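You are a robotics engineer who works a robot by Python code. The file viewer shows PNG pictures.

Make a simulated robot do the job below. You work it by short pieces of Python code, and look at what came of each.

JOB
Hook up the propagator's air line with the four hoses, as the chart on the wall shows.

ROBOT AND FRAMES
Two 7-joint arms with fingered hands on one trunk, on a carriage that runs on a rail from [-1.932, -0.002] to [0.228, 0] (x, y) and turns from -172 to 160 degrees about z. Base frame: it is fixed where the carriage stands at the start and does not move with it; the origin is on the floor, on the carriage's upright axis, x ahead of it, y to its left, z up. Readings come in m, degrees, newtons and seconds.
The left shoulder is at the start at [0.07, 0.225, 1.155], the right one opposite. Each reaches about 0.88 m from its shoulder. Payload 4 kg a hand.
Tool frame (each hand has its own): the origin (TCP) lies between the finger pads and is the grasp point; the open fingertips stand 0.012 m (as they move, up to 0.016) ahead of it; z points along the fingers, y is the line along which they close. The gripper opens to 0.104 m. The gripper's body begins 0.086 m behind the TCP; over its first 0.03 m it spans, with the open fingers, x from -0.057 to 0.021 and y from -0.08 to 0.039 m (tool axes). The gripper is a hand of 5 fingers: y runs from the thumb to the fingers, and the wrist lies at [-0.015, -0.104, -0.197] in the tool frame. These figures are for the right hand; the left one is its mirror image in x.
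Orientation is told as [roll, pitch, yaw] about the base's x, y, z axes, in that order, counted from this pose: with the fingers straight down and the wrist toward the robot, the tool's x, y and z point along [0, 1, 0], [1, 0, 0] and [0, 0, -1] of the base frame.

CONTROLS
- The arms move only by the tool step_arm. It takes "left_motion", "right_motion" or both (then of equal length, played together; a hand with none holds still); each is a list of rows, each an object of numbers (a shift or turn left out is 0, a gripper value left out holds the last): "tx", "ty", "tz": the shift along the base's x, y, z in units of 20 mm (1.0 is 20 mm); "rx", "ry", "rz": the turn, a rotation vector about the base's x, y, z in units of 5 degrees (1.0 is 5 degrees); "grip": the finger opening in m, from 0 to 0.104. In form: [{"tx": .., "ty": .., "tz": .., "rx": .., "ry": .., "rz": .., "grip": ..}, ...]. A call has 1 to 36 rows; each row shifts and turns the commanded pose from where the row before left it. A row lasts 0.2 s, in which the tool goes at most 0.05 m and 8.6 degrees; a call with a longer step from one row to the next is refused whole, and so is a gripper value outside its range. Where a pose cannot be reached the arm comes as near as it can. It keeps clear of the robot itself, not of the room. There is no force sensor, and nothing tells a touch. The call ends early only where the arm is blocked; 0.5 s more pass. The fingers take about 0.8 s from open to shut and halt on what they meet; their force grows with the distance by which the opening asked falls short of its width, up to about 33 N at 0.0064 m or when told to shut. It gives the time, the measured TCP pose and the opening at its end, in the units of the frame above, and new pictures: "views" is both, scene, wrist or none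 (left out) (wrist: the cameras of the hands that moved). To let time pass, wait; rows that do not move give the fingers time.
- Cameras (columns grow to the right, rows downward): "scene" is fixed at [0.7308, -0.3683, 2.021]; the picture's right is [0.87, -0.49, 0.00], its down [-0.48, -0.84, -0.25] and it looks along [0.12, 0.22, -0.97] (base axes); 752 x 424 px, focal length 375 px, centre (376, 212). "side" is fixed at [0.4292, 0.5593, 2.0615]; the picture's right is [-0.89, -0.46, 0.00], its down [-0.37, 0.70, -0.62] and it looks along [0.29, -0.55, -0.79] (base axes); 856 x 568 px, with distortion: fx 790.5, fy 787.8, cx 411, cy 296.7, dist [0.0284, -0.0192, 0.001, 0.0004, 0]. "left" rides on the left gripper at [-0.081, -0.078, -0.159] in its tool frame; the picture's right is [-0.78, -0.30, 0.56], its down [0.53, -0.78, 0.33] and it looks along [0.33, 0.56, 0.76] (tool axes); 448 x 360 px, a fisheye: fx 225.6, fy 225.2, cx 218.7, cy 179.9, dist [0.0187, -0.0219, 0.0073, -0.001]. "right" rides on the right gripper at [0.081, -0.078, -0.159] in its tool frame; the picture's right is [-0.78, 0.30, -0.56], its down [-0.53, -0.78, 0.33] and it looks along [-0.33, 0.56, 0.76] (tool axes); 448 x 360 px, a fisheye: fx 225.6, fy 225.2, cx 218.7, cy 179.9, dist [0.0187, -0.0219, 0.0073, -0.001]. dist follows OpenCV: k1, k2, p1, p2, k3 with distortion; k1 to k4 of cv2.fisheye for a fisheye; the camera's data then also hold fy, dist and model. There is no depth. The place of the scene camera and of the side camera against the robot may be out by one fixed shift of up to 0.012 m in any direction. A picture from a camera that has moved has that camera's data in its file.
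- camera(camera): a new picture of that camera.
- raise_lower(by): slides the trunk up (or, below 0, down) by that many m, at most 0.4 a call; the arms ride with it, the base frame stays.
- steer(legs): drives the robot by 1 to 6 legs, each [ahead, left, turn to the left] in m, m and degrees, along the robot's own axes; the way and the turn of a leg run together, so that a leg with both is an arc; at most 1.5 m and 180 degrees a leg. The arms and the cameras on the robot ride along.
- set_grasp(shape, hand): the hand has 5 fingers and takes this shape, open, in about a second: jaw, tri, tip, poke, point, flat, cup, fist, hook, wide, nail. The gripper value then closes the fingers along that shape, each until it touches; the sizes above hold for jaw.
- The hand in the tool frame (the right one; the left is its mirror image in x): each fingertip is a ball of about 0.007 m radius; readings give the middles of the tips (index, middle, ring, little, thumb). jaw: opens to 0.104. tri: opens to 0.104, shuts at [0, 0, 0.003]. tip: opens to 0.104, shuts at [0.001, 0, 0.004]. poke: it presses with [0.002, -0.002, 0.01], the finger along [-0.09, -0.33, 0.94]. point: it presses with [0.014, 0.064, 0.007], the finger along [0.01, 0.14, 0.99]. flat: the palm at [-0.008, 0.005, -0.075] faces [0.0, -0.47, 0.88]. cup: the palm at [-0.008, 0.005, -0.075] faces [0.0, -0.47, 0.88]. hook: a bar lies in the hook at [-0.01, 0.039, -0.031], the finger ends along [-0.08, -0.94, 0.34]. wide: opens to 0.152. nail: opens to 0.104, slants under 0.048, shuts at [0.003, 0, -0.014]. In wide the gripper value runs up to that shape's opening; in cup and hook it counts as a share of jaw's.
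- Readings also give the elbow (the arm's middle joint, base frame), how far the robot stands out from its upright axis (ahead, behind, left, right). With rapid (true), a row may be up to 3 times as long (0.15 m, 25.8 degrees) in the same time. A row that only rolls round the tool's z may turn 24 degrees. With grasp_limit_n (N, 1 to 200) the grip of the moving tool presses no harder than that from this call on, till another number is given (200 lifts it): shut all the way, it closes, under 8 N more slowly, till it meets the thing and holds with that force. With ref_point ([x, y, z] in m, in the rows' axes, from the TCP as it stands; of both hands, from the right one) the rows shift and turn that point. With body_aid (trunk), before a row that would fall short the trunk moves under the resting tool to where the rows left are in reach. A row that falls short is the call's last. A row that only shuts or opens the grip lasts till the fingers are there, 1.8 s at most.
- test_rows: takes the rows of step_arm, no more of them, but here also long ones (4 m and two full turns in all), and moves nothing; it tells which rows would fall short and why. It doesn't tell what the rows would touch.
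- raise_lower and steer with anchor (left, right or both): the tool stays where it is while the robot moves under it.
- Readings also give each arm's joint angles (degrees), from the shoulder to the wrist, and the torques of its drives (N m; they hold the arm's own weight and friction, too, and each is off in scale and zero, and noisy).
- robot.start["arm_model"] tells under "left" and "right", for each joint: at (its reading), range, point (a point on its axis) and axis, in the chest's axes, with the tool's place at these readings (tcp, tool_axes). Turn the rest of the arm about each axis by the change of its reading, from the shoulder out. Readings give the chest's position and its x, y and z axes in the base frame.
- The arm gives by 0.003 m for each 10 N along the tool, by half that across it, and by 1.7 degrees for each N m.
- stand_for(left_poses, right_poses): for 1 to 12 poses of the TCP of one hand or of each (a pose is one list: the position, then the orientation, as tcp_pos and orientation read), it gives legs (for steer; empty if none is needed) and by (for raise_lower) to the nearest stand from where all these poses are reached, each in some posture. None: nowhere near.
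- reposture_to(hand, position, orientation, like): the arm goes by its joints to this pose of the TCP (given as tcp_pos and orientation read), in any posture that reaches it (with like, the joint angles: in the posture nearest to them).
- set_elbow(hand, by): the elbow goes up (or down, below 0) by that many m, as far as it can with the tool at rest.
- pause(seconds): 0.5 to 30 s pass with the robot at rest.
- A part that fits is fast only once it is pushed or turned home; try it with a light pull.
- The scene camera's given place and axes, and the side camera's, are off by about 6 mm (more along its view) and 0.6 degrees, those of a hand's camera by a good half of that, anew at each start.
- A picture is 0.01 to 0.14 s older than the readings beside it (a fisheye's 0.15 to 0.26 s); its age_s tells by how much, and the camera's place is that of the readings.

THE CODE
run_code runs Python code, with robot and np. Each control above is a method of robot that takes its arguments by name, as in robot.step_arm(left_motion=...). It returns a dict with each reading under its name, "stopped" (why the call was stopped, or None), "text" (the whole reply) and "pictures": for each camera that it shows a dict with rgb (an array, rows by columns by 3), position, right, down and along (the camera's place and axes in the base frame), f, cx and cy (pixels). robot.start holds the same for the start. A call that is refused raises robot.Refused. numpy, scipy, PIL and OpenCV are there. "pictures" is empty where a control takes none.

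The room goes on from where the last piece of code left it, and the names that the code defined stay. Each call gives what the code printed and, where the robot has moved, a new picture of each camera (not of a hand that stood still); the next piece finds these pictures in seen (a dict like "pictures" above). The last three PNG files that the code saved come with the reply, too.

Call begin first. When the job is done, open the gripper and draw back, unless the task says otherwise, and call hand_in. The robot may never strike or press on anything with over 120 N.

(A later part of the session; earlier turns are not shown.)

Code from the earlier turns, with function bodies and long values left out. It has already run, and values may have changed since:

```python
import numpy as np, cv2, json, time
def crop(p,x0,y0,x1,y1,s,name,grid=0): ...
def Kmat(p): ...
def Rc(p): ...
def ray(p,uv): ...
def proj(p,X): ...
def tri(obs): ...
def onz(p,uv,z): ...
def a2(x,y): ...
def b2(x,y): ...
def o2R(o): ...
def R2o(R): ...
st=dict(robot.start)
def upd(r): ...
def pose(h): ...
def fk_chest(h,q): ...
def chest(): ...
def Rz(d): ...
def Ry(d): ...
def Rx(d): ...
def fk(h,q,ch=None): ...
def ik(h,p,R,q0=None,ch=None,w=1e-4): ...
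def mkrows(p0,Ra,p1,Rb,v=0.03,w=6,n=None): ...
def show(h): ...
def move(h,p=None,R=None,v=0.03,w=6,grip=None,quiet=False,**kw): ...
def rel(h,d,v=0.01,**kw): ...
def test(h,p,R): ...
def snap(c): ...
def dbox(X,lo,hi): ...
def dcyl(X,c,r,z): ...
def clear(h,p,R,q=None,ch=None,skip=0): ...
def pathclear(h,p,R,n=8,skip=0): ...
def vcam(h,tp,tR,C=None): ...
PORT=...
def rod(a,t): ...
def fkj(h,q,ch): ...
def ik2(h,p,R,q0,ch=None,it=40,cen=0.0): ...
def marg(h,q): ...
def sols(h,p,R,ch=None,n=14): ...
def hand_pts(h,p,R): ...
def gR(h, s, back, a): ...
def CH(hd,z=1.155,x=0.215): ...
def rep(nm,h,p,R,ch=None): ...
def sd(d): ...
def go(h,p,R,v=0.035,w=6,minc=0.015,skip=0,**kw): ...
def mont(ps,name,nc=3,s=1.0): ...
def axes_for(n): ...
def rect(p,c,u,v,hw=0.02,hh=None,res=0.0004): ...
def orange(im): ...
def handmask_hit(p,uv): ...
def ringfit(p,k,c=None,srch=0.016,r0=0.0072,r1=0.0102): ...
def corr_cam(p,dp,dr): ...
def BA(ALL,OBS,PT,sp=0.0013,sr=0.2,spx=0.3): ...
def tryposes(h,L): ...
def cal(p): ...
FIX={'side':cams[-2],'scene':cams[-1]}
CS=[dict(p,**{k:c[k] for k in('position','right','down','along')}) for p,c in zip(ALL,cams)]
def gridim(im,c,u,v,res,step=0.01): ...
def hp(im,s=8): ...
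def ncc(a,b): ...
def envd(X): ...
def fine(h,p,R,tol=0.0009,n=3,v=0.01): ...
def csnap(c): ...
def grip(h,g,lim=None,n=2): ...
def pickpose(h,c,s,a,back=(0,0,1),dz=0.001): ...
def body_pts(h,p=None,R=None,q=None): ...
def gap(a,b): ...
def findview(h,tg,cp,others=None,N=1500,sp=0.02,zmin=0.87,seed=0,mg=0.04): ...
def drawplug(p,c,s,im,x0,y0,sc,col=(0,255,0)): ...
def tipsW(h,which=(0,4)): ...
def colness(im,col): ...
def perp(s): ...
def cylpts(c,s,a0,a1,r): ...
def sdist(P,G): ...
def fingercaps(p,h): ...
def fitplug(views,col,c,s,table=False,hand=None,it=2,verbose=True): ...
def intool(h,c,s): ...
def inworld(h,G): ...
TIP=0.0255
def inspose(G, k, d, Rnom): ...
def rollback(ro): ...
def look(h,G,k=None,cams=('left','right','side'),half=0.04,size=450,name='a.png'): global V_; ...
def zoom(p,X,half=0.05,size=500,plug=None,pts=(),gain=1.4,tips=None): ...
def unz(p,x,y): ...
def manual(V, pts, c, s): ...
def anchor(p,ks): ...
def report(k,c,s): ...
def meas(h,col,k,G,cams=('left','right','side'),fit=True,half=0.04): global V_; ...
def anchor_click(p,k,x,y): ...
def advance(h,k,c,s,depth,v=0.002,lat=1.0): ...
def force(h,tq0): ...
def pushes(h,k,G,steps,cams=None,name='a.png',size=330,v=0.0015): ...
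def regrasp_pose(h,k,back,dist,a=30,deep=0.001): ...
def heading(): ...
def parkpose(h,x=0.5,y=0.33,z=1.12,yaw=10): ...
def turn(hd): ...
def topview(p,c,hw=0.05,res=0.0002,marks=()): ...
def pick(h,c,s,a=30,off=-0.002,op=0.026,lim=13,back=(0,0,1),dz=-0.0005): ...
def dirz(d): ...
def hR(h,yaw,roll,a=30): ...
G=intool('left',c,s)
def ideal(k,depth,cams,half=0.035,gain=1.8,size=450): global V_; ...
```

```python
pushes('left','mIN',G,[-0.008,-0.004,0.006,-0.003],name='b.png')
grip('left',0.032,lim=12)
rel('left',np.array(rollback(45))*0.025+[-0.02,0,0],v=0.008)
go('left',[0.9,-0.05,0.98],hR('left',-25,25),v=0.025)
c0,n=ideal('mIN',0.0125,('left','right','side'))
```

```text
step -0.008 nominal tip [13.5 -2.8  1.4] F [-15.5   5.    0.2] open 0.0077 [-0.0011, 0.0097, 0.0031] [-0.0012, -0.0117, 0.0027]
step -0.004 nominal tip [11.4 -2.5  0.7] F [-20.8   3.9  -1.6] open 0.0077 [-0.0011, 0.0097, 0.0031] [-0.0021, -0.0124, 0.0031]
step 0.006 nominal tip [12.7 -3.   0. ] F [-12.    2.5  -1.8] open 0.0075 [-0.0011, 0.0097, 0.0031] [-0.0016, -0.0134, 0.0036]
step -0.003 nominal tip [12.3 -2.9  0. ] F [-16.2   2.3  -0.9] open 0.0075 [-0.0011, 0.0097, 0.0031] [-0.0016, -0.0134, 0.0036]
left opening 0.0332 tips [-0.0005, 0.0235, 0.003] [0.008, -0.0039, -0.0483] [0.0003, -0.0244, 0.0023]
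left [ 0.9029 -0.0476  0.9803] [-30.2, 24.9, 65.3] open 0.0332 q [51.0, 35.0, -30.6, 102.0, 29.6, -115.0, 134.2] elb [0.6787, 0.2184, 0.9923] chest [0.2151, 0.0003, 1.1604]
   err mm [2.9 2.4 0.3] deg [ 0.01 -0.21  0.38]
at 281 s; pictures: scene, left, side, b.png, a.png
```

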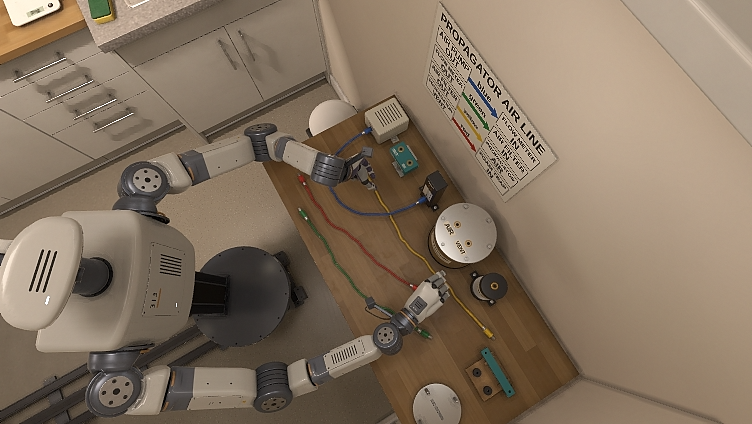

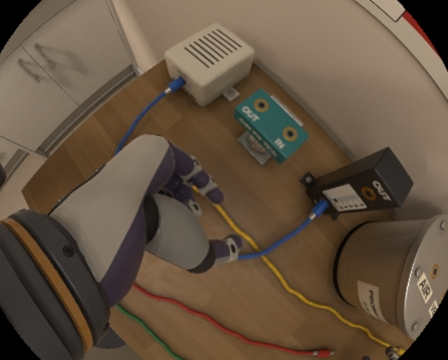

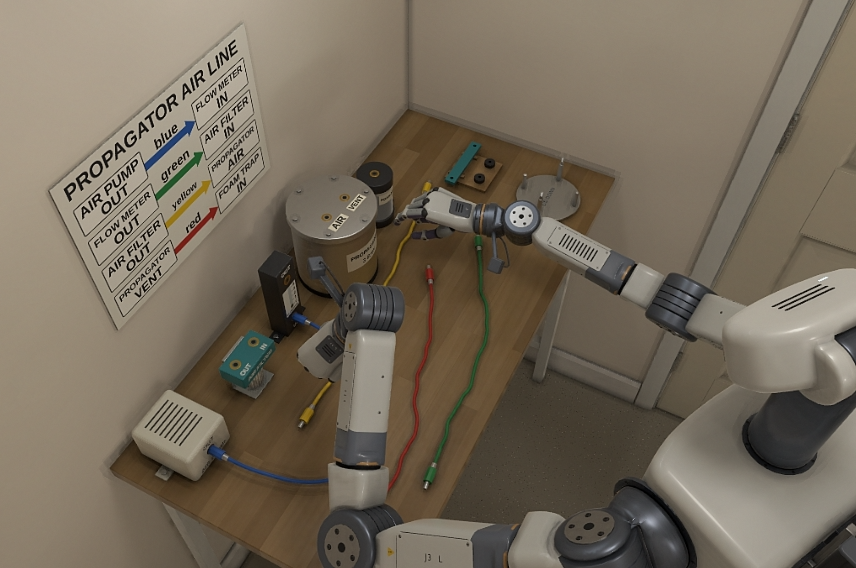

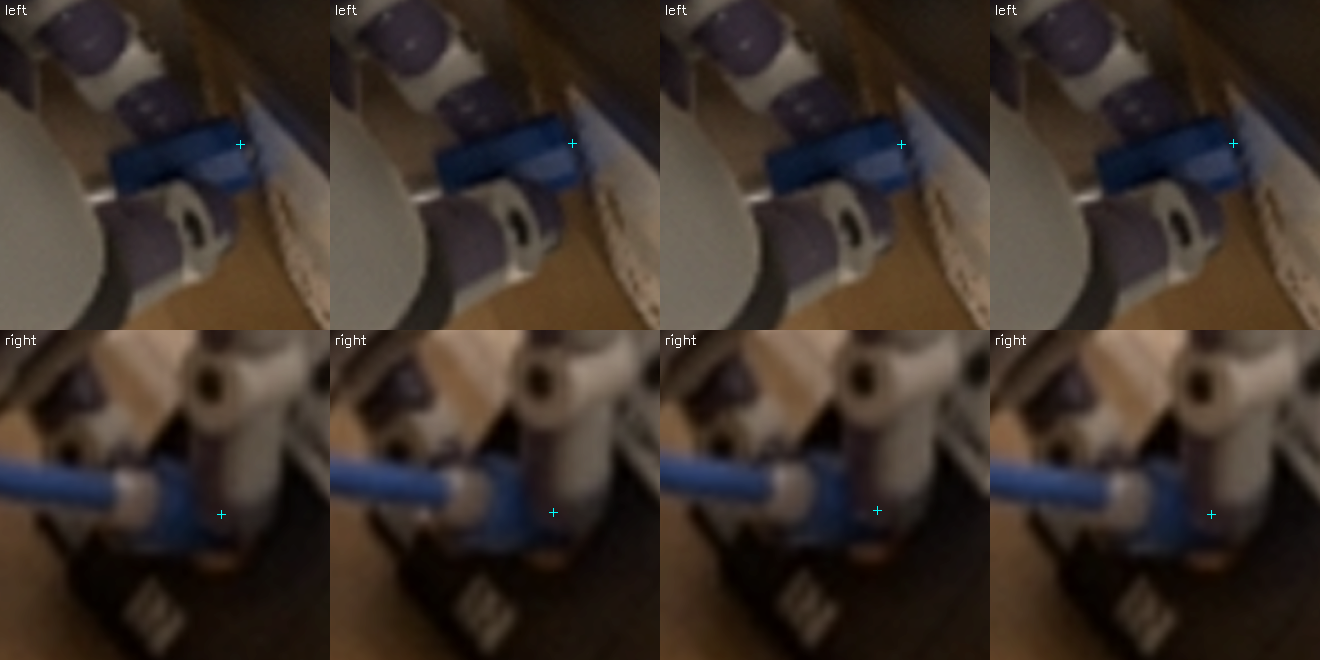

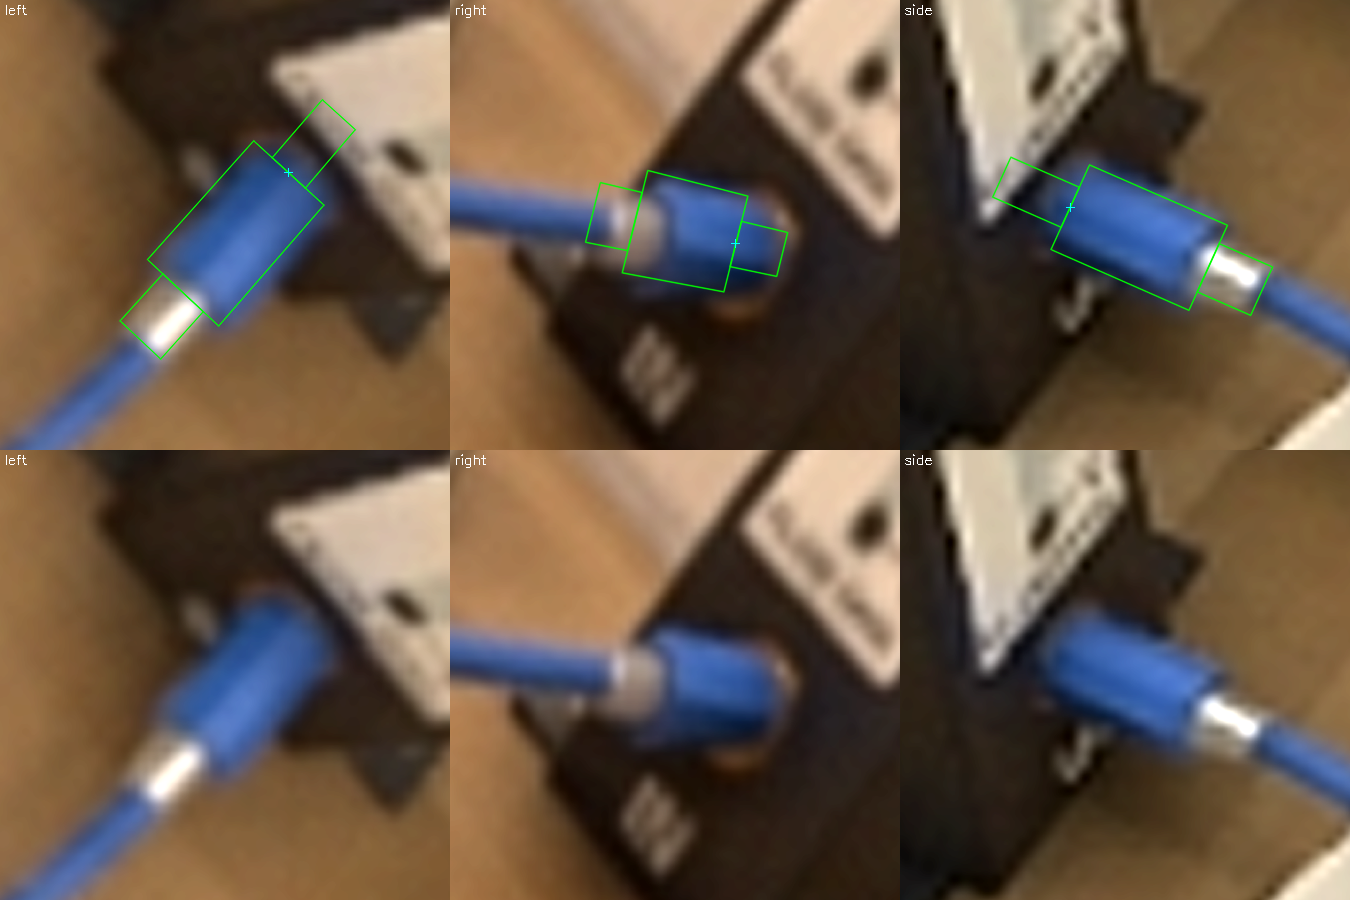

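```python
PORT['mIN']=PORT['mIN']+[0.0005,-0.0006,0]; PORT['mOUT']=PORT['mOUT']+[0.0004,-0.0005,0]
go('right',[0.78,-0.47,1.02],o2R([0,-30,10]),v=0.03)
go('right',*parkpose('right',0.5,0.22),v=0.04)
go('left',[0.8,-0.12,1.06],hR('left',-75,5),v=0.03)
turn(-48)
def locate(col,uv_c,uv_t,views,z=0.830,hand=None):
    p=FIX['scene']; c=onz(p,uv_c,z); s=onz(p,uv_t,z)-c; s/=np.linalg.norm(s)
    return fitplug(views,col,c,s,table=True,it=3,hand=hand)
c,s=locate('green',(424,333),(431,337),[CS[0],CS[-2]])
pp,Rp=pickpose('left',c,s,30)
go('left',pp+[0,0.06,0.12],Rp,v=0.03,grip=0.03)
V_=[csnap(k) for k in('left','scene','side')]
c,s=fitplug(V_[:1],'green',c,s,table=True)
mont([zoom(p,c,0.05,450,(c,s)) for p in V_],'a.png',3)
```

```text
right [ 0.7813 -0.4717  1.0202] [0.1, -30.4, 9.8] open 0.0358 q [65.0, 40.6, -54.0, 84.4, 74.3, -38.9, -5.7] elb [0.287, -0.533, 1.0563] chest [0.2167, 0.0002, 1.1596]
   err mm [ 1.3 -1.7  0.2] deg [ 0.15 -0.38 -0.15]
right [ 0.5505 -0.4295  1.121 ] [0.0, -20.1, -18.4] open 0.0358 q [73.3, 63.9, -45.0, 134.1, 58.8, -82.9, 52.2] elb [0.1657, -0.5704, 1.123] chest [0.2155, 0.0005, 1.1571]
   err mm [0.3 2.9 1. ] deg [-0.03 -0.09  0.22]
left [ 0.7969 -0.1217  1.0601] [-29.9, 4.9, 14.5] open 0.0332 q [65.8, 42.2, -46.6, 120.0, 44.2, -104.7, 107.0] elb [0.7067, 0.2344, 1.066] chest [0.2159, 0.001, 1.1608]
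   err mm [-3.1 -1.7  0.1] deg [ 0.12 -0.07 -0.51]
heading -47.66271841653154 [0.2163, -0.0017, -47.8] [0.603, 1.686, 0.521, 1.837]
plug green [ 0.8198 -0.502   0.83  ] [ 0.5118 -0.8591  0.    ] tip [ 0.8328 -0.5239  0.83  ]
left [ 0.8166 -0.4416  0.9567] [-29.7, 0.0, 30.6] open 0.0305 q [69.4, 14.3, -61.1, 72.5, 15.3, -103.6, 125.8] elb [0.6906, -0.0902, 1.0471] chest [0.2145, -0.0003, 1.1563]
   err mm [-2.4 -0.9  3.1] deg [ 0.26  0.15 -0.18]
plug green [ 0.8206 -0.5021  0.83  ] [ 0.4747 -0.8801  0.    ] tip [ 0.8327 -0.5245  0.83  ]
at 291 s; pictures: scene, right, left, side, a.png
```

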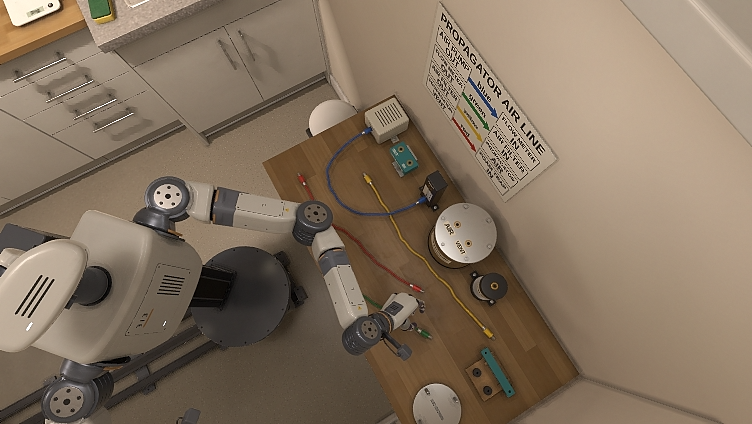

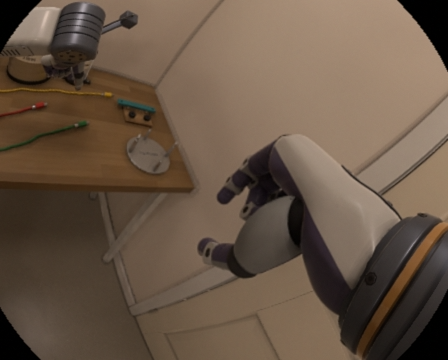

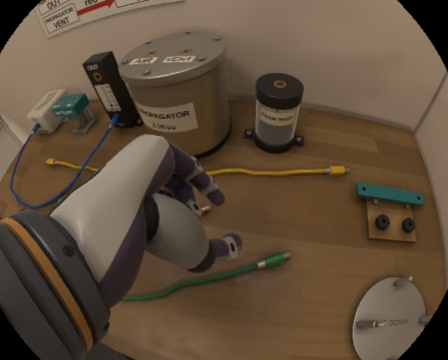

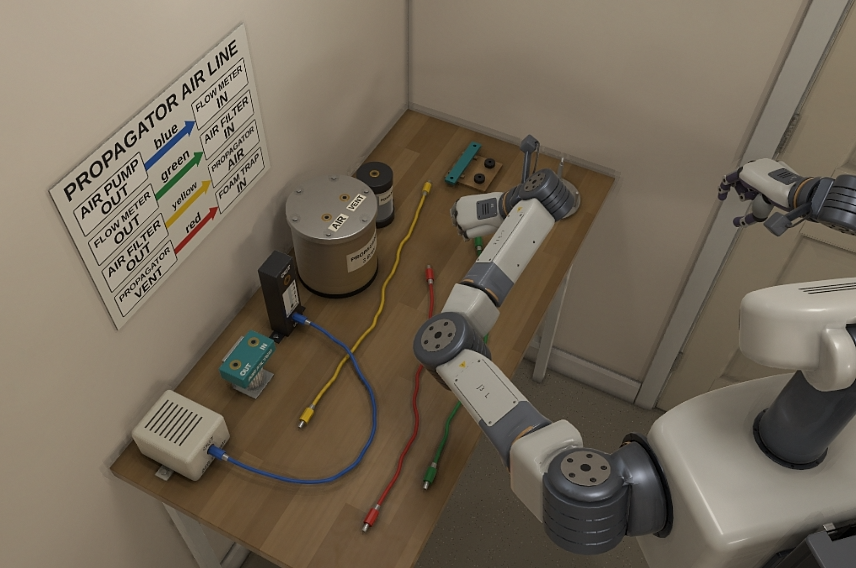

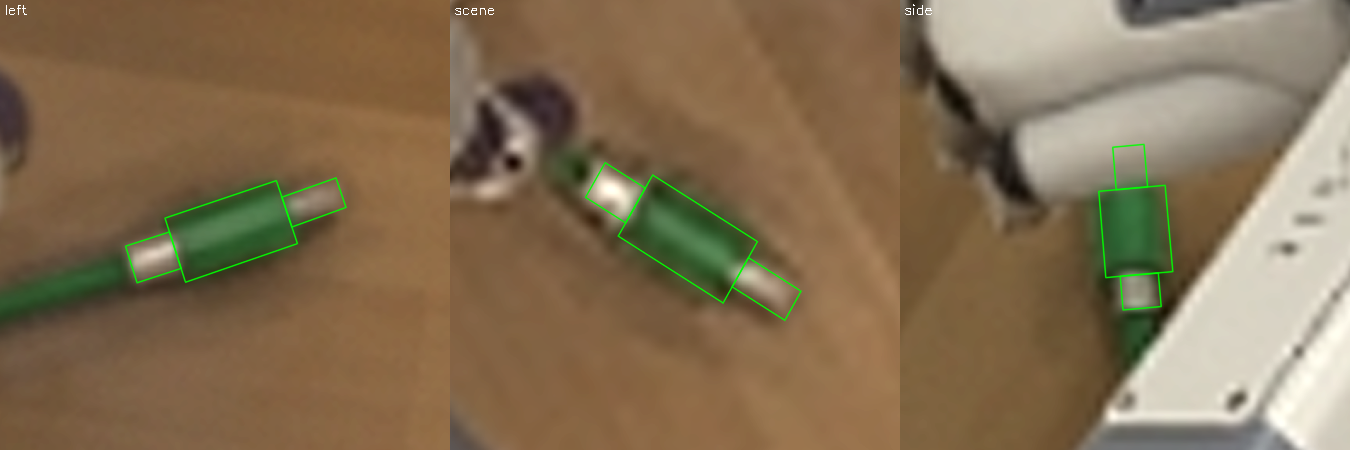

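```python
pp,Rp=pickpose('left',c,s,30); go('left',pp+[0,0,0.03],Rp,v=0.02)
G=pick('left',c,s,off=-0.003)
rel('left',[0,0,0.04],v=0.008); print(st['left_opening'],st['left_fingertips'])
c,s=look('left',G,cams=('left','right','scene'))
```

```text
left [ 0.819  -0.5025  0.861 ] [-30.2, -0.1, 28.7] open 0.0305 q [67.3, 3.0, -65.2, 48.2, 11.7, -85.4, 128.1] elb [0.6432, -0.1367, 1.0328] chest [0.2153, 0.0001, 1.1534]
   err mm [-0.8 -1.7 -2.6] deg [-0.13 -0.18  0.36]
fine left [ 0.8194 -0.4994  0.8457] err [ 1.  -1.3  1.6] [-0.5  0.1 -0.1] q [66.2, 3.7, -66.5, 48.2, 12.2, -83.4, 129.3]
fine left [ 0.8174 -0.4968  0.8331] err [-1.   1.3  1. ] [-0.1 -0.2 -0. ] q [65.3, 3.3, -66.8, 47.4, 11.4, -82.7, 129.8]
fine left [ 0.8177 -0.5003  0.8314] err [-0.7 -2.2 -0.7] [-0.2 -0.1 -0.2] q [65.4, 2.9, -66.8, 46.6, 11.3, -82.2, 129.7]
left opening 0.0099 tips [-0.0016, 0.0111, 0.004] [0.0087, -0.0032, -0.0532] [0.0, -0.0152, 0.0034]
left opening 0.0078 tips [-0.0009, 0.0116, 0.0049] [0.0094, -0.0028, -0.058] [-0.0004, -0.0142, 0.0033]
left [ 0.8176 -0.5003  0.8311] [-30.1, -0.2, 28.2] open 0.0078 q [65.4, 2.9, -66.8, 46.6, 11.4, -82.2, 129.7] elb [0.6376, -0.1327, 1.0216] chest [0.2142, 0.0012, 1.1534]
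0.0079 [[-0.0021, 0.0113, 0.0036], [0.0094, -0.0028, -0.058], [0.0255, -0.0052, -0.0656], [0.037, -0.0054, -0.0709], [-0.0004, -0.0142, 0.0033]]
at 302 s; pictures: scene, left, side, a.png
```

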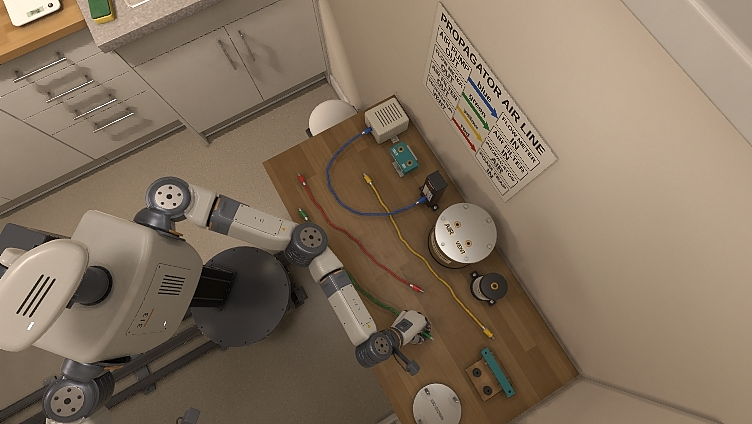

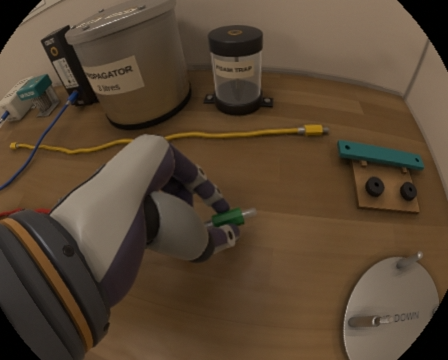

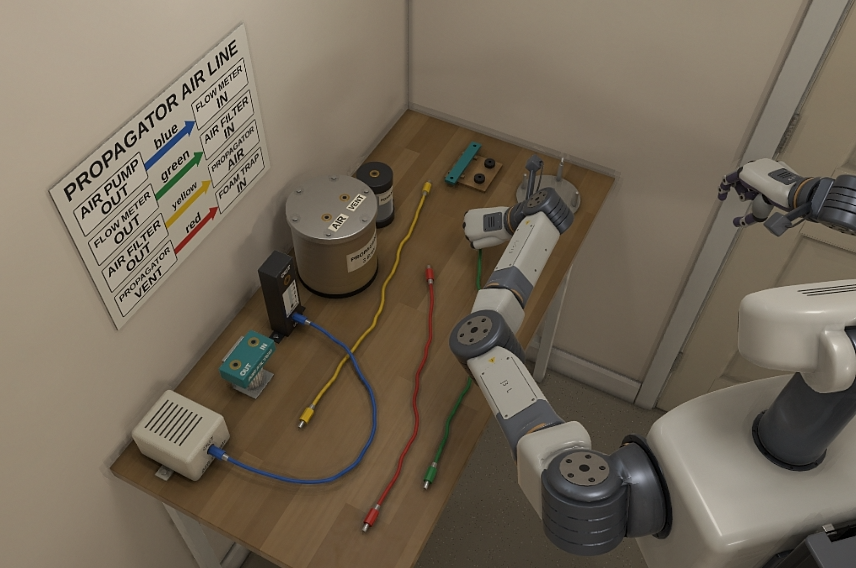

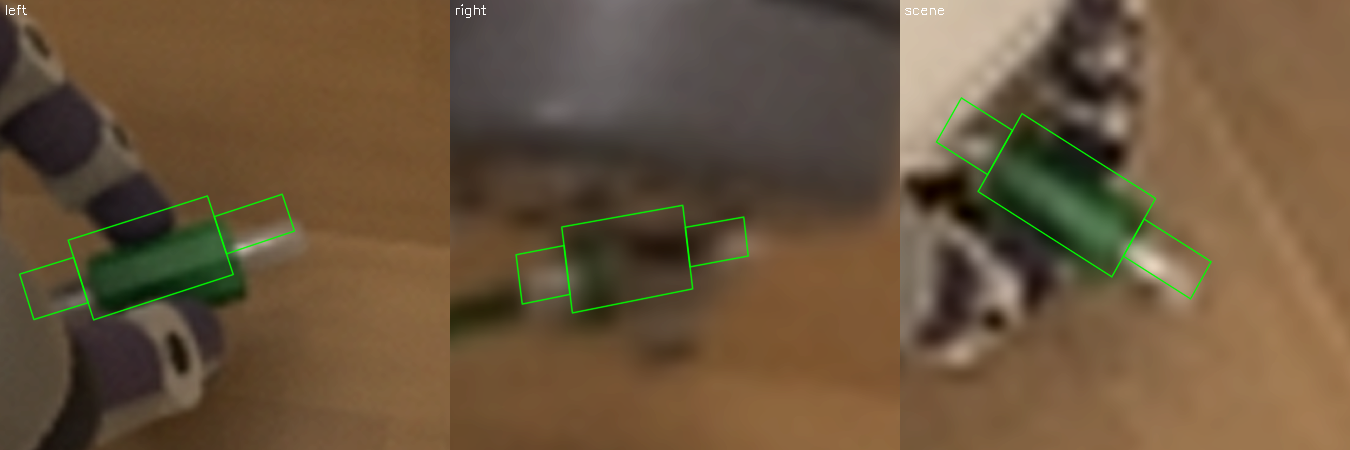

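```python
def recenter(h,G):
    T=np.array(st[h+'_fingertips']); c=G[0].copy(); c[1]=(T[0,1]+T[4,1])/2; return c,G[1]
G=recenter('left',G)
go('left',[0.84,-0.39,0.92],hR('left',-52,15),v=0.012,w=4)
go('left',[0.89,-0.24,0.96],hR('left',-28,30),v=0.012,w=4)
r=upd(robot.steer(legs=[[0,0,20]],anchor='left')); print(heading()); show('left')
r=upd(robot.set_elbow(hand='left',by=-0.03))
Rn=hR('left',0,45)
pi_,Ri=inspose(G,'mOUT',-0.013,Rn); q,e=ik2('left',pi_,Ri,st['left_joint angles']); print(pi_,q,e,clear('left',pi_,Ri,q,skip=2))
go('left',*inspose(G,'mOUT',0.03,Rn),v=0.01,w=4,minc=0.008)
oth=[body_pts('left',pi_,Ri,q),body_pts('left')]
v=findview('right',PORT['mOUT']-[0.025,0,0],[0.85,-0.42,1.07],others=oth,zmin=0.9,sp=0.03,N=2500)
```

```text
left [ 0.8403 -0.3896  0.9184] [-29.8, 15.0, 38.4] open 0.0071 q [62.2, 23.5, -53.1, 79.8, 24.1, -101.3, 133.6] elb [0.7117, -0.031, 1.0191] chest [0.2155, 0.0008, 1.156]
   err mm [ 0.3  0.4 -1.6] deg [0.15 0.12 0.35]
left [ 0.892  -0.2401  0.9614] [-30.0, 30.3, 62.2] open 0.0087 q [51.6, 40.7, -32.7, 97.7, 34.8, -111.7, 149.5] elb [0.7346, 0.0835, 1.0031] chest [0.2157, 0.0007, 1.1554]
   err mm [ 2.  -0.1  1.4] deg [-0.27  0.14  0.2 ]
-28.053949957616208
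left [ 0.8904 -0.2443  0.9618] [-30.2, 30.2, 61.4] open 0.0075 q [65.0, 13.5, -47.2, 76.3, 29.6, -103.8, 143.1] elb [0.686, 0.0785, 1.0268] chest [0.2158, -0.0001, 1.1554]
[ 1.0254 -0.1418  0.9649] [ 63.2503  13.5331 -22.5946  59.6156  17.0019 -96.2792 147.5623] 2.5500762514345725e-05 (0.014, 'meter', 2)
left [ 0.98   -0.1394  0.9629] [-30.0, 44.8, 89.9] open 0.0082 q [57.5, 15.1, -23.2, 73.4, 18.0, -103.5, 152.0] elb [0.674, 0.1021, 0.9932] chest [0.2155, 0.0008, 1.1563]
   err mm [-2.4  2.4 -2. ] deg [ 0.2   0.17 -0.07]
view right [ 0.8888 -0.2984  0.9707] [ 74.  22. -19.] cam [ 0.8233 -0.4096  1.1103] uv [132. 180.] q [ 64.   7. -40.  43.  91. -56.  39.]
at 318 s; pictures: scene, right, left, side
```

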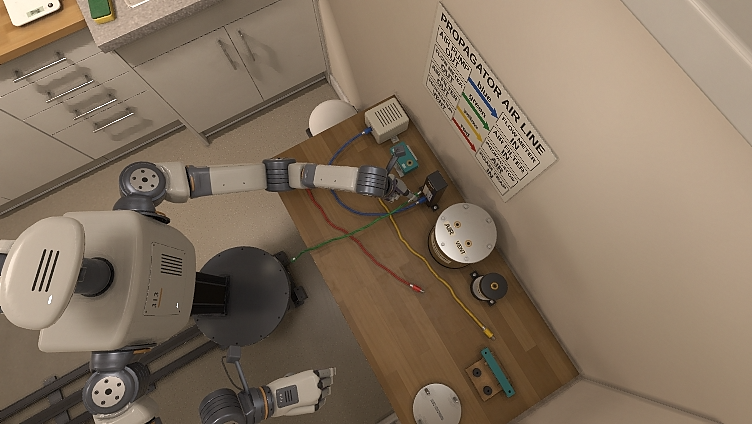

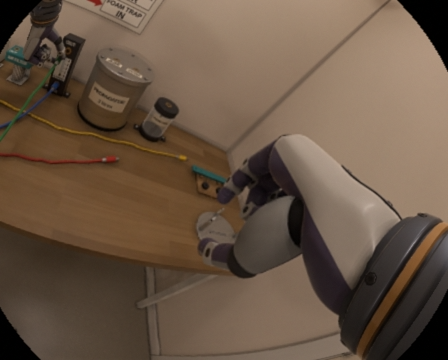

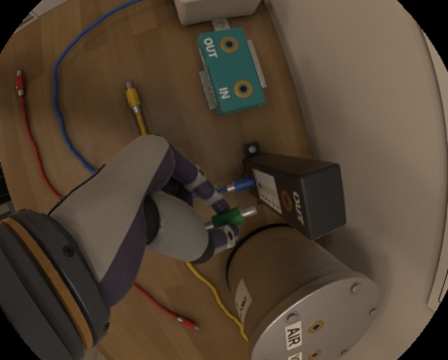

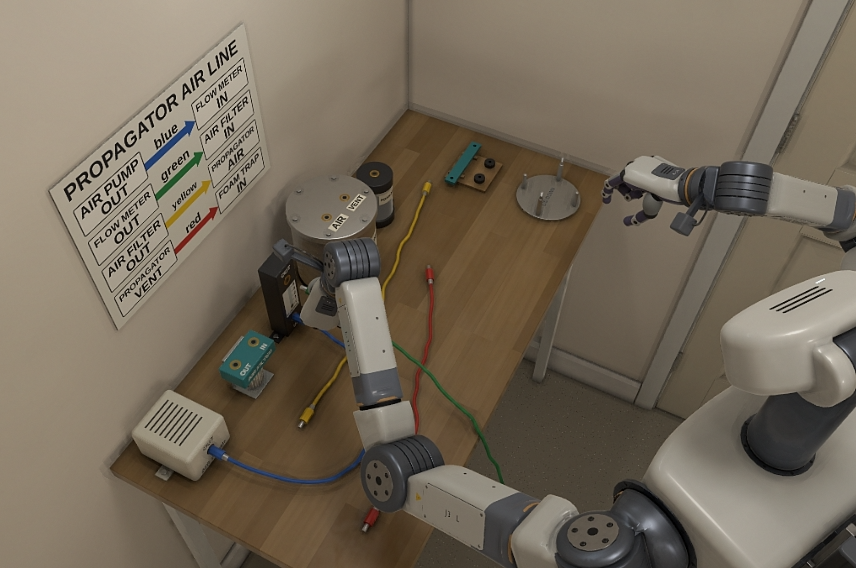

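```python
v=findview('right',PORT['mOUT']-[0.025,0,0],[0.82,-0.44,0.99],others=oth,zmin=0.87,sp=0.025,N=2500)
go('right',[0.76,-0.47,1.04],o2R([0,-25,5]),v=0.03)
go('right',*v,v=0.02)
go('left',*inspose(G,'mOUT',0.012,Rn),v=0.005,w=4,minc=0.008)
c,s=meas('left','green','mOUT',G,cams=('left','right','scene'),fit=False)
```

```text
view right [ 0.9347 -0.4338  0.9173] [  5. -49.   9.] cam [ 0.7551 -0.3944  0.9657] uv [60. 55.] q [ 75.  14. -97.  33.  32.  24.  57.]
right [ 0.7603 -0.4704  1.0377] [0.1, -25.0, 5.2] open 0.0358 q [67.7, 43.3, -53.8, 90.7, 66.1, -48.2, 7.7] elb [0.2779, -0.5402, 1.0704] chest [0.2158, -0.0005, 1.1569]
   err mm [ 0.3 -0.4 -2.3] deg [0.09 0.01 0.24]
right [ 0.9351 -0.4359  0.9202] [5.2, -48.8, 8.4] open 0.0358 q [58.8, 5.4, -28.1, 33.5, 110.9, -30.3, -82.5] elb [0.4247, -0.3917, 0.9961] chest [0.2148, -0.0005, 1.1568]
   err mm [ 0.4 -2.1  2.9] deg [ 0.22 -0.14 -0.1 ]
left [ 1.0047 -0.1429  0.9665] [-30.5, 45.1, 89.9] open 0.008 q [60.5, 14.2, -23.2, 66.7, 17.3, -99.9, 150.4] elb [0.6837, 0.093, 1.0077] chest [0.2152, -0.0002, 1.1568]
   err mm [ 4.3 -1.1  1.6] deg [-0.1  -0.18  0.28]
tip rel port mm [-7.7 -1.   1.7] depth -7.7 angle 0.3 s [1.     0.0049 0.0032]
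at 332 s; pictures: scene, right, left, side, a.png
```

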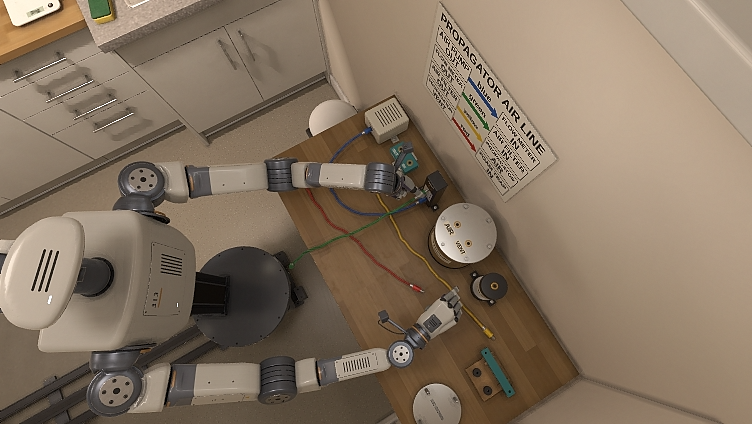

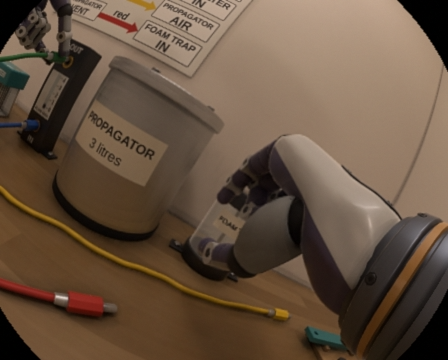

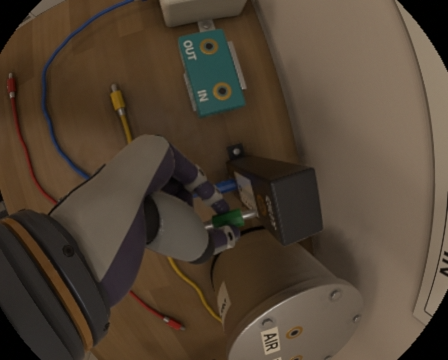

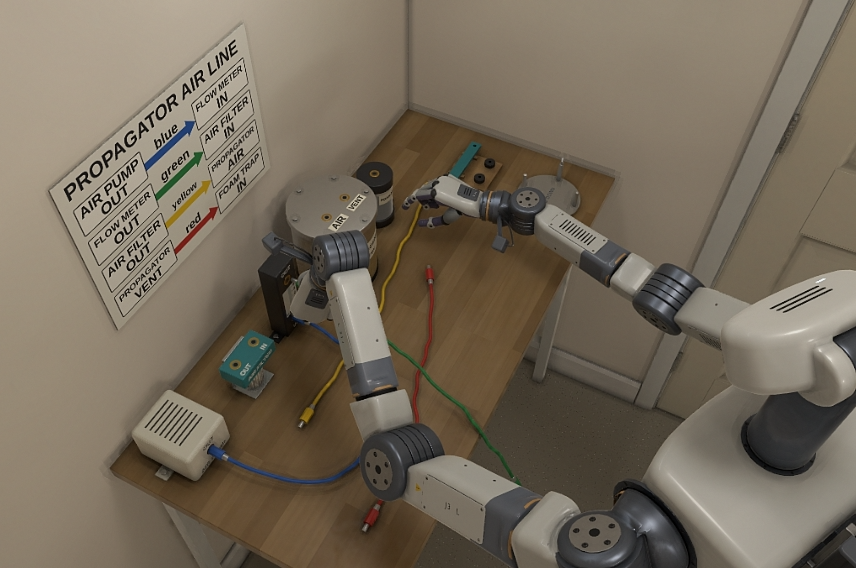

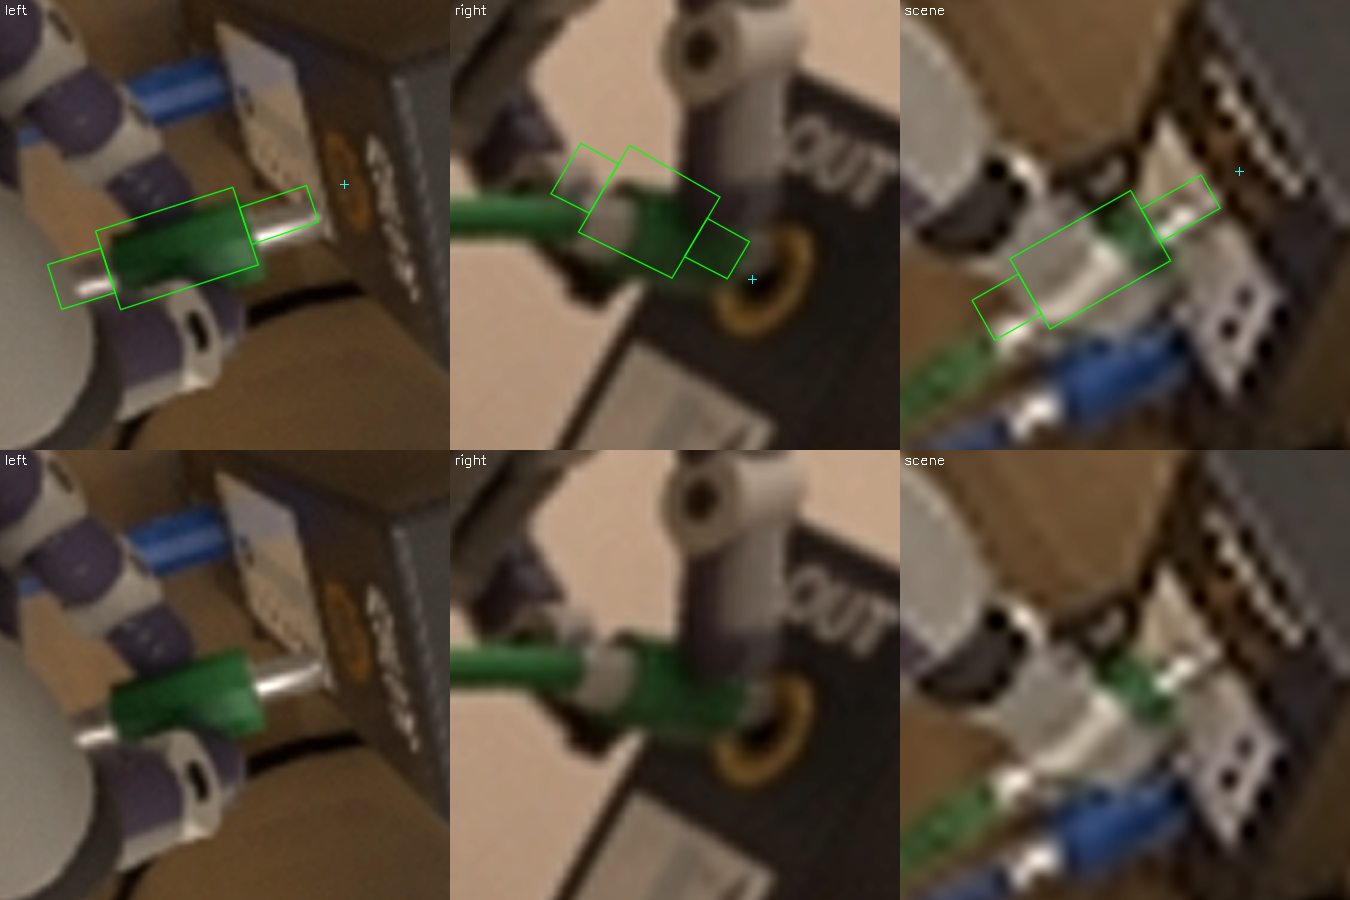

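```python
ca,sa=fitplug(V_[:2],'green',c,s,hand='left',it=3); report('mOUT',ca,sa)
cm,sm=manual(V_,[(0,322,217,TIP),(0,257,237,0.013),(0,120,272,-0.013),(1,587,221,-0.023),(1,768,258,TIP),(2,1185,217,None),(2,997,345,-0.023)],c,s); report('mOUT',cm,sm)
G=intool('left',cm,sm); print(G)
pi_,Ri=inspose(G,'mOUT',0.006,pose('left')[1]); print(R2o(Ri),ik2('left',pi_,Ri,st['left_joint angles']),clear('left',pi_+[0.02,0,0],Ri,skip=2))
rel('left',[-0.004,0,0],v=0.004)
go('left',pi_-[0.005,0,0],Ri,v=0.005,w=3,minc=0.005); fine('left',pi_,Ri,v=0.004)
c,s=meas('left','green','mOUT',G,cams=('left','right','scene'),fit=False,half=0.035)
```

```text
plug green [ 1.0085 -0.1474  0.9654] [ 0.9998 -0.0003  0.0184] tip [ 1.034  -0.1474  0.9659]
tip rel port mm [-6.8 -3.8  0.8] depth -6.8 angle 1.1 s [ 0.9998 -0.0003  0.0184]
manual [ 1.01   -0.1484  0.9648] [0.984  0.0483 0.1714] tip [ 1.035  -0.1471  0.9691] res 1.86
tip rel port mm [-5.8 -3.5  4. ] depth -5.8 angle 10.3 s [0.984  0.0483 0.1714]
(array([-0.002 , -0.0026,  0.0071]), array([-0.9272, -0.0861,  0.3646]))
[-16.595   44.5078  96.9359] (array([  66.5128,   13.4171,  -21.0256,   55.5294,   22.7911, -103.5157,  144.2565]), np.float64(0.000193606182036343)) (0.012, 'meter', 16)
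left [ 1.0012 -0.1379  0.9693] [-16.7, 44.8, 96.6] open 0.0071 q [65.6, 13.4, -20.4, 57.7, 22.7, -104.5, 144.5] elb [0.6899, 0.0817, 1.0335] chest [0.2153, -0.0002, 1.1568]
   err mm [1.5 0.  1.5] deg [-0.28 -0.11 -0.26]
fine left [ 1.006  -0.1385  0.9667] err [ 1.3 -0.6 -1.1] [-0.2 -0.2  0.1] q [66.2, 13.2, -20.5, 55.8, 22.3, -103.4, 144.2]
tip rel port mm [-4.7 -0.5 -0.9] depth -4.7 angle 0.2 s [1.     0.0019 0.0029]
at 343 s; pictures: scene, left, side, a.png
```

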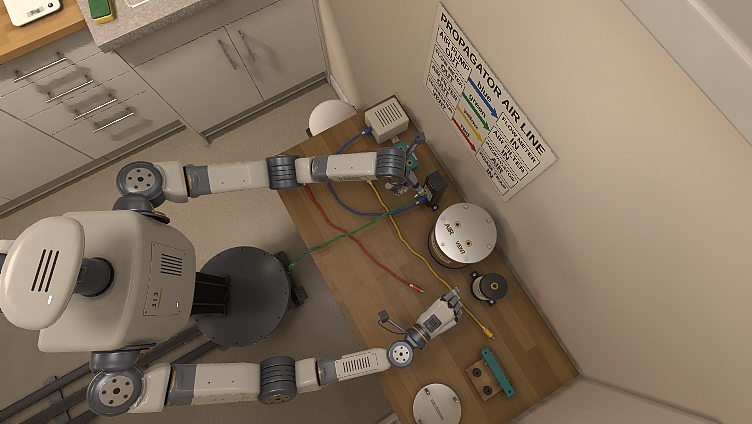

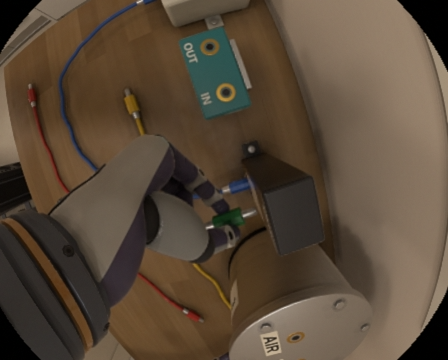

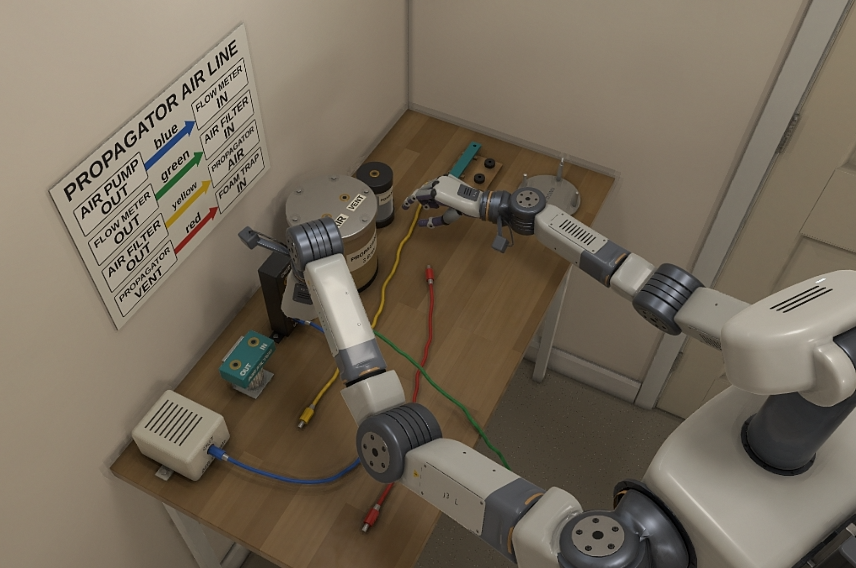

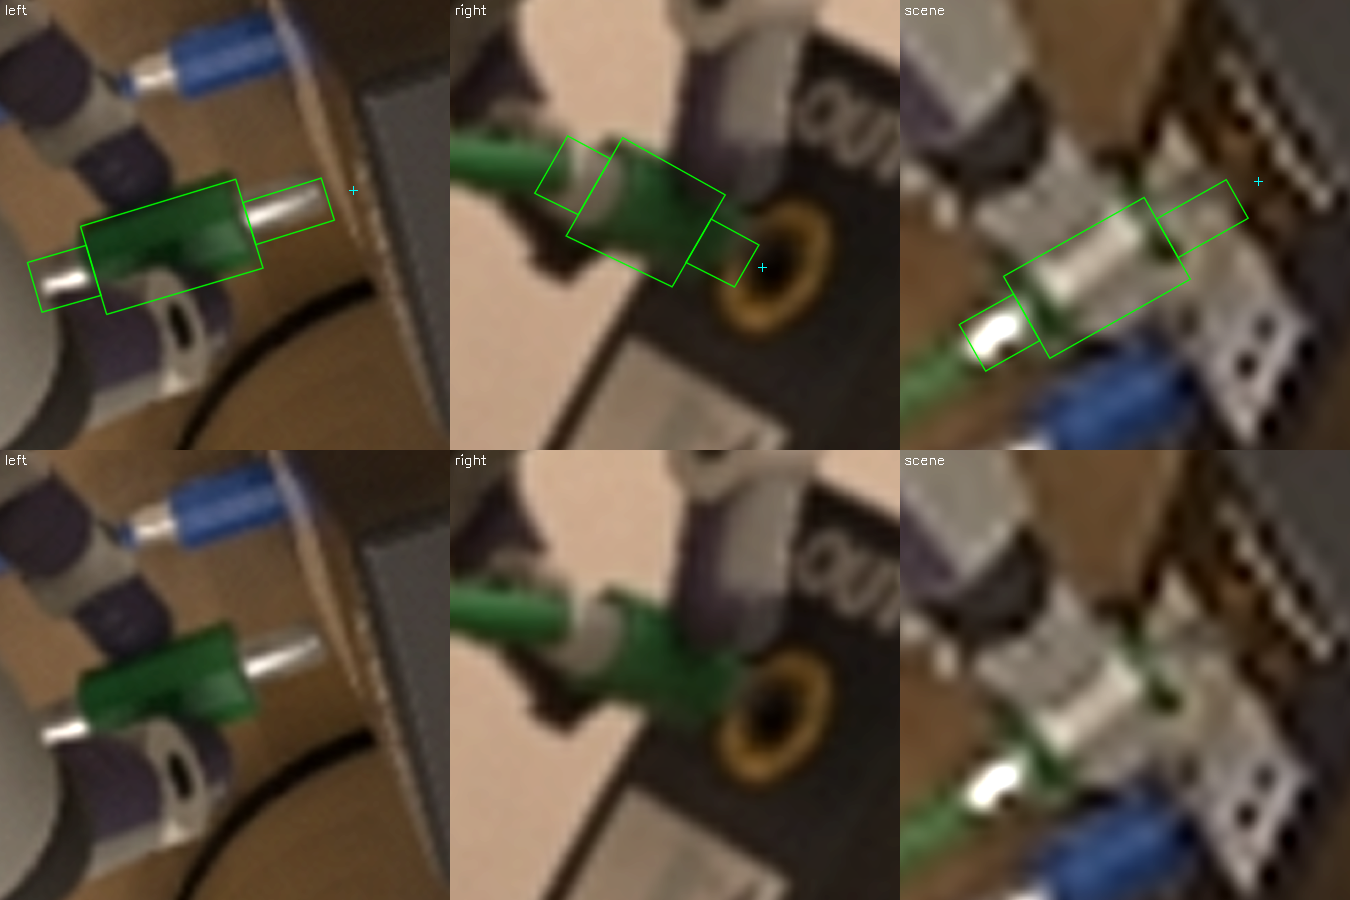

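```python
pushes('left','mOUT',G,[np.array([0.003,0,0.0007]),0.004,0.003,0.003])
```

```text
step [0.003  0.     0.0007] nominal tip [-2.6  0.7 -0.6] F [-0.1 -0.8  0.2] open 0.0071 [-0.0017, 0.0114, 0.0049] [-0.0024, -0.0146, 0.0027]
step 0.004 nominal tip [ 1.   0.6 -1.1] F [ 0.8 -0.4 -0.3] open 0.009 [-0.0016, 0.0097, 0.004] [-0.0014, -0.0157, 0.0034]
step 0.003 nominal tip [ 4.7 -0.1 -0.8] F [ 2.8 -0.2 -0. ] open 0.0076 [-0.001, 0.0078, 0.004] [0.0009, -0.0134, 0.0033]
step 0.003 nominal tip [ 4.3  2.  -1.8] F [ 4.3 -0.7  0.6] open 0.0069 [-0.0003, 0.009, 0.0039] [-0.0002, -0.0116, 0.0036]
at 357 s; pictures: scene, left, side, a.png
```

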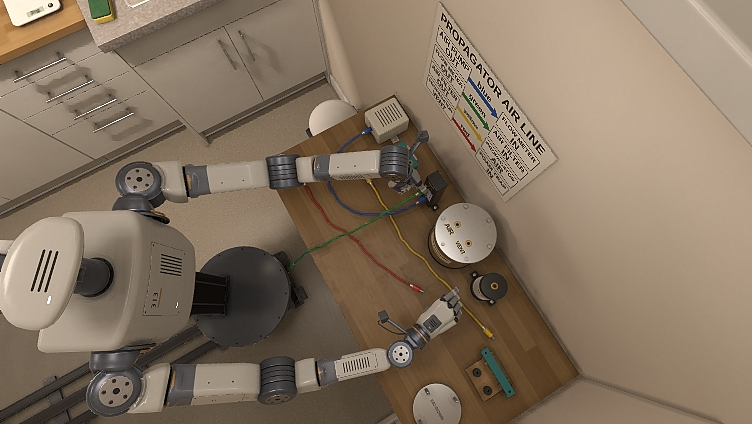

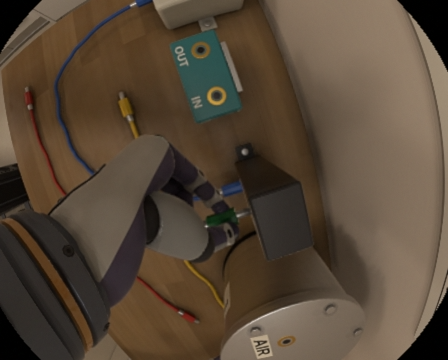

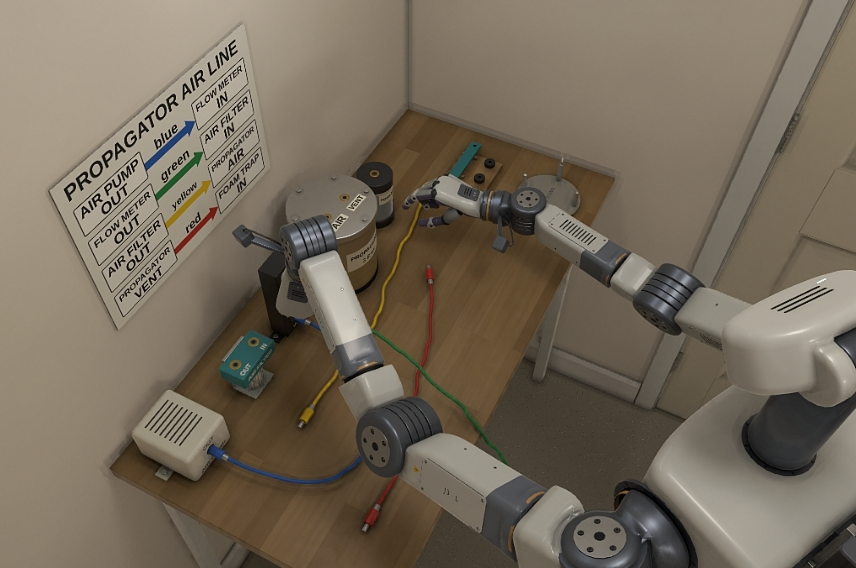

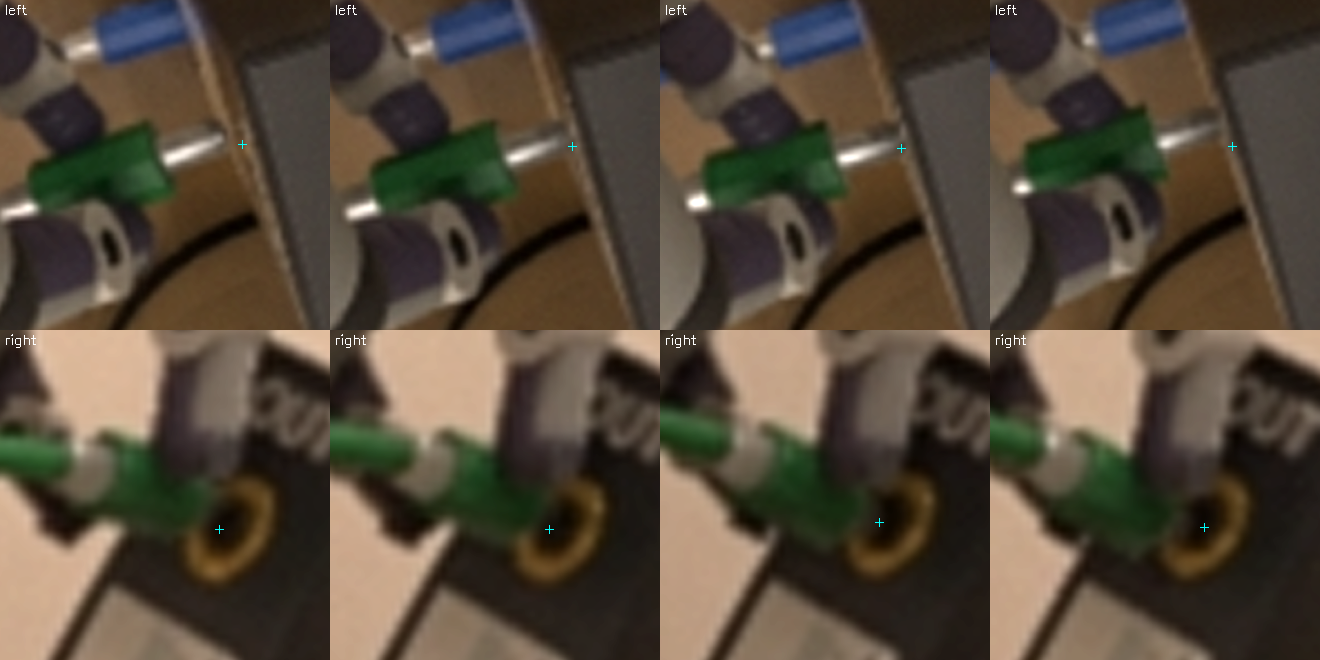

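```python
rel('left',[-0.005,0,0],v=0.002); print(st['left_opening'],st['left_fingertips'])
c,s=meas('left','green','mOUT',G,cams=('left','right','scene'),fit=False,half=0.035)
```

```text
0.0078 [[-0.0009, 0.0094, 0.0041], [0.0094, -0.0028, -0.058], [0.0247, -0.004, -0.0653], [0.037, -0.0054, -0.0709], [-0.0012, -0.0136, 0.003]]
tip rel port mm [-0.4 -0.6 -0.9] depth -0.4 angle 0.2 s [1.     0.0019 0.0029]
at 364 s; pictures: scene, left, side, a.png
```

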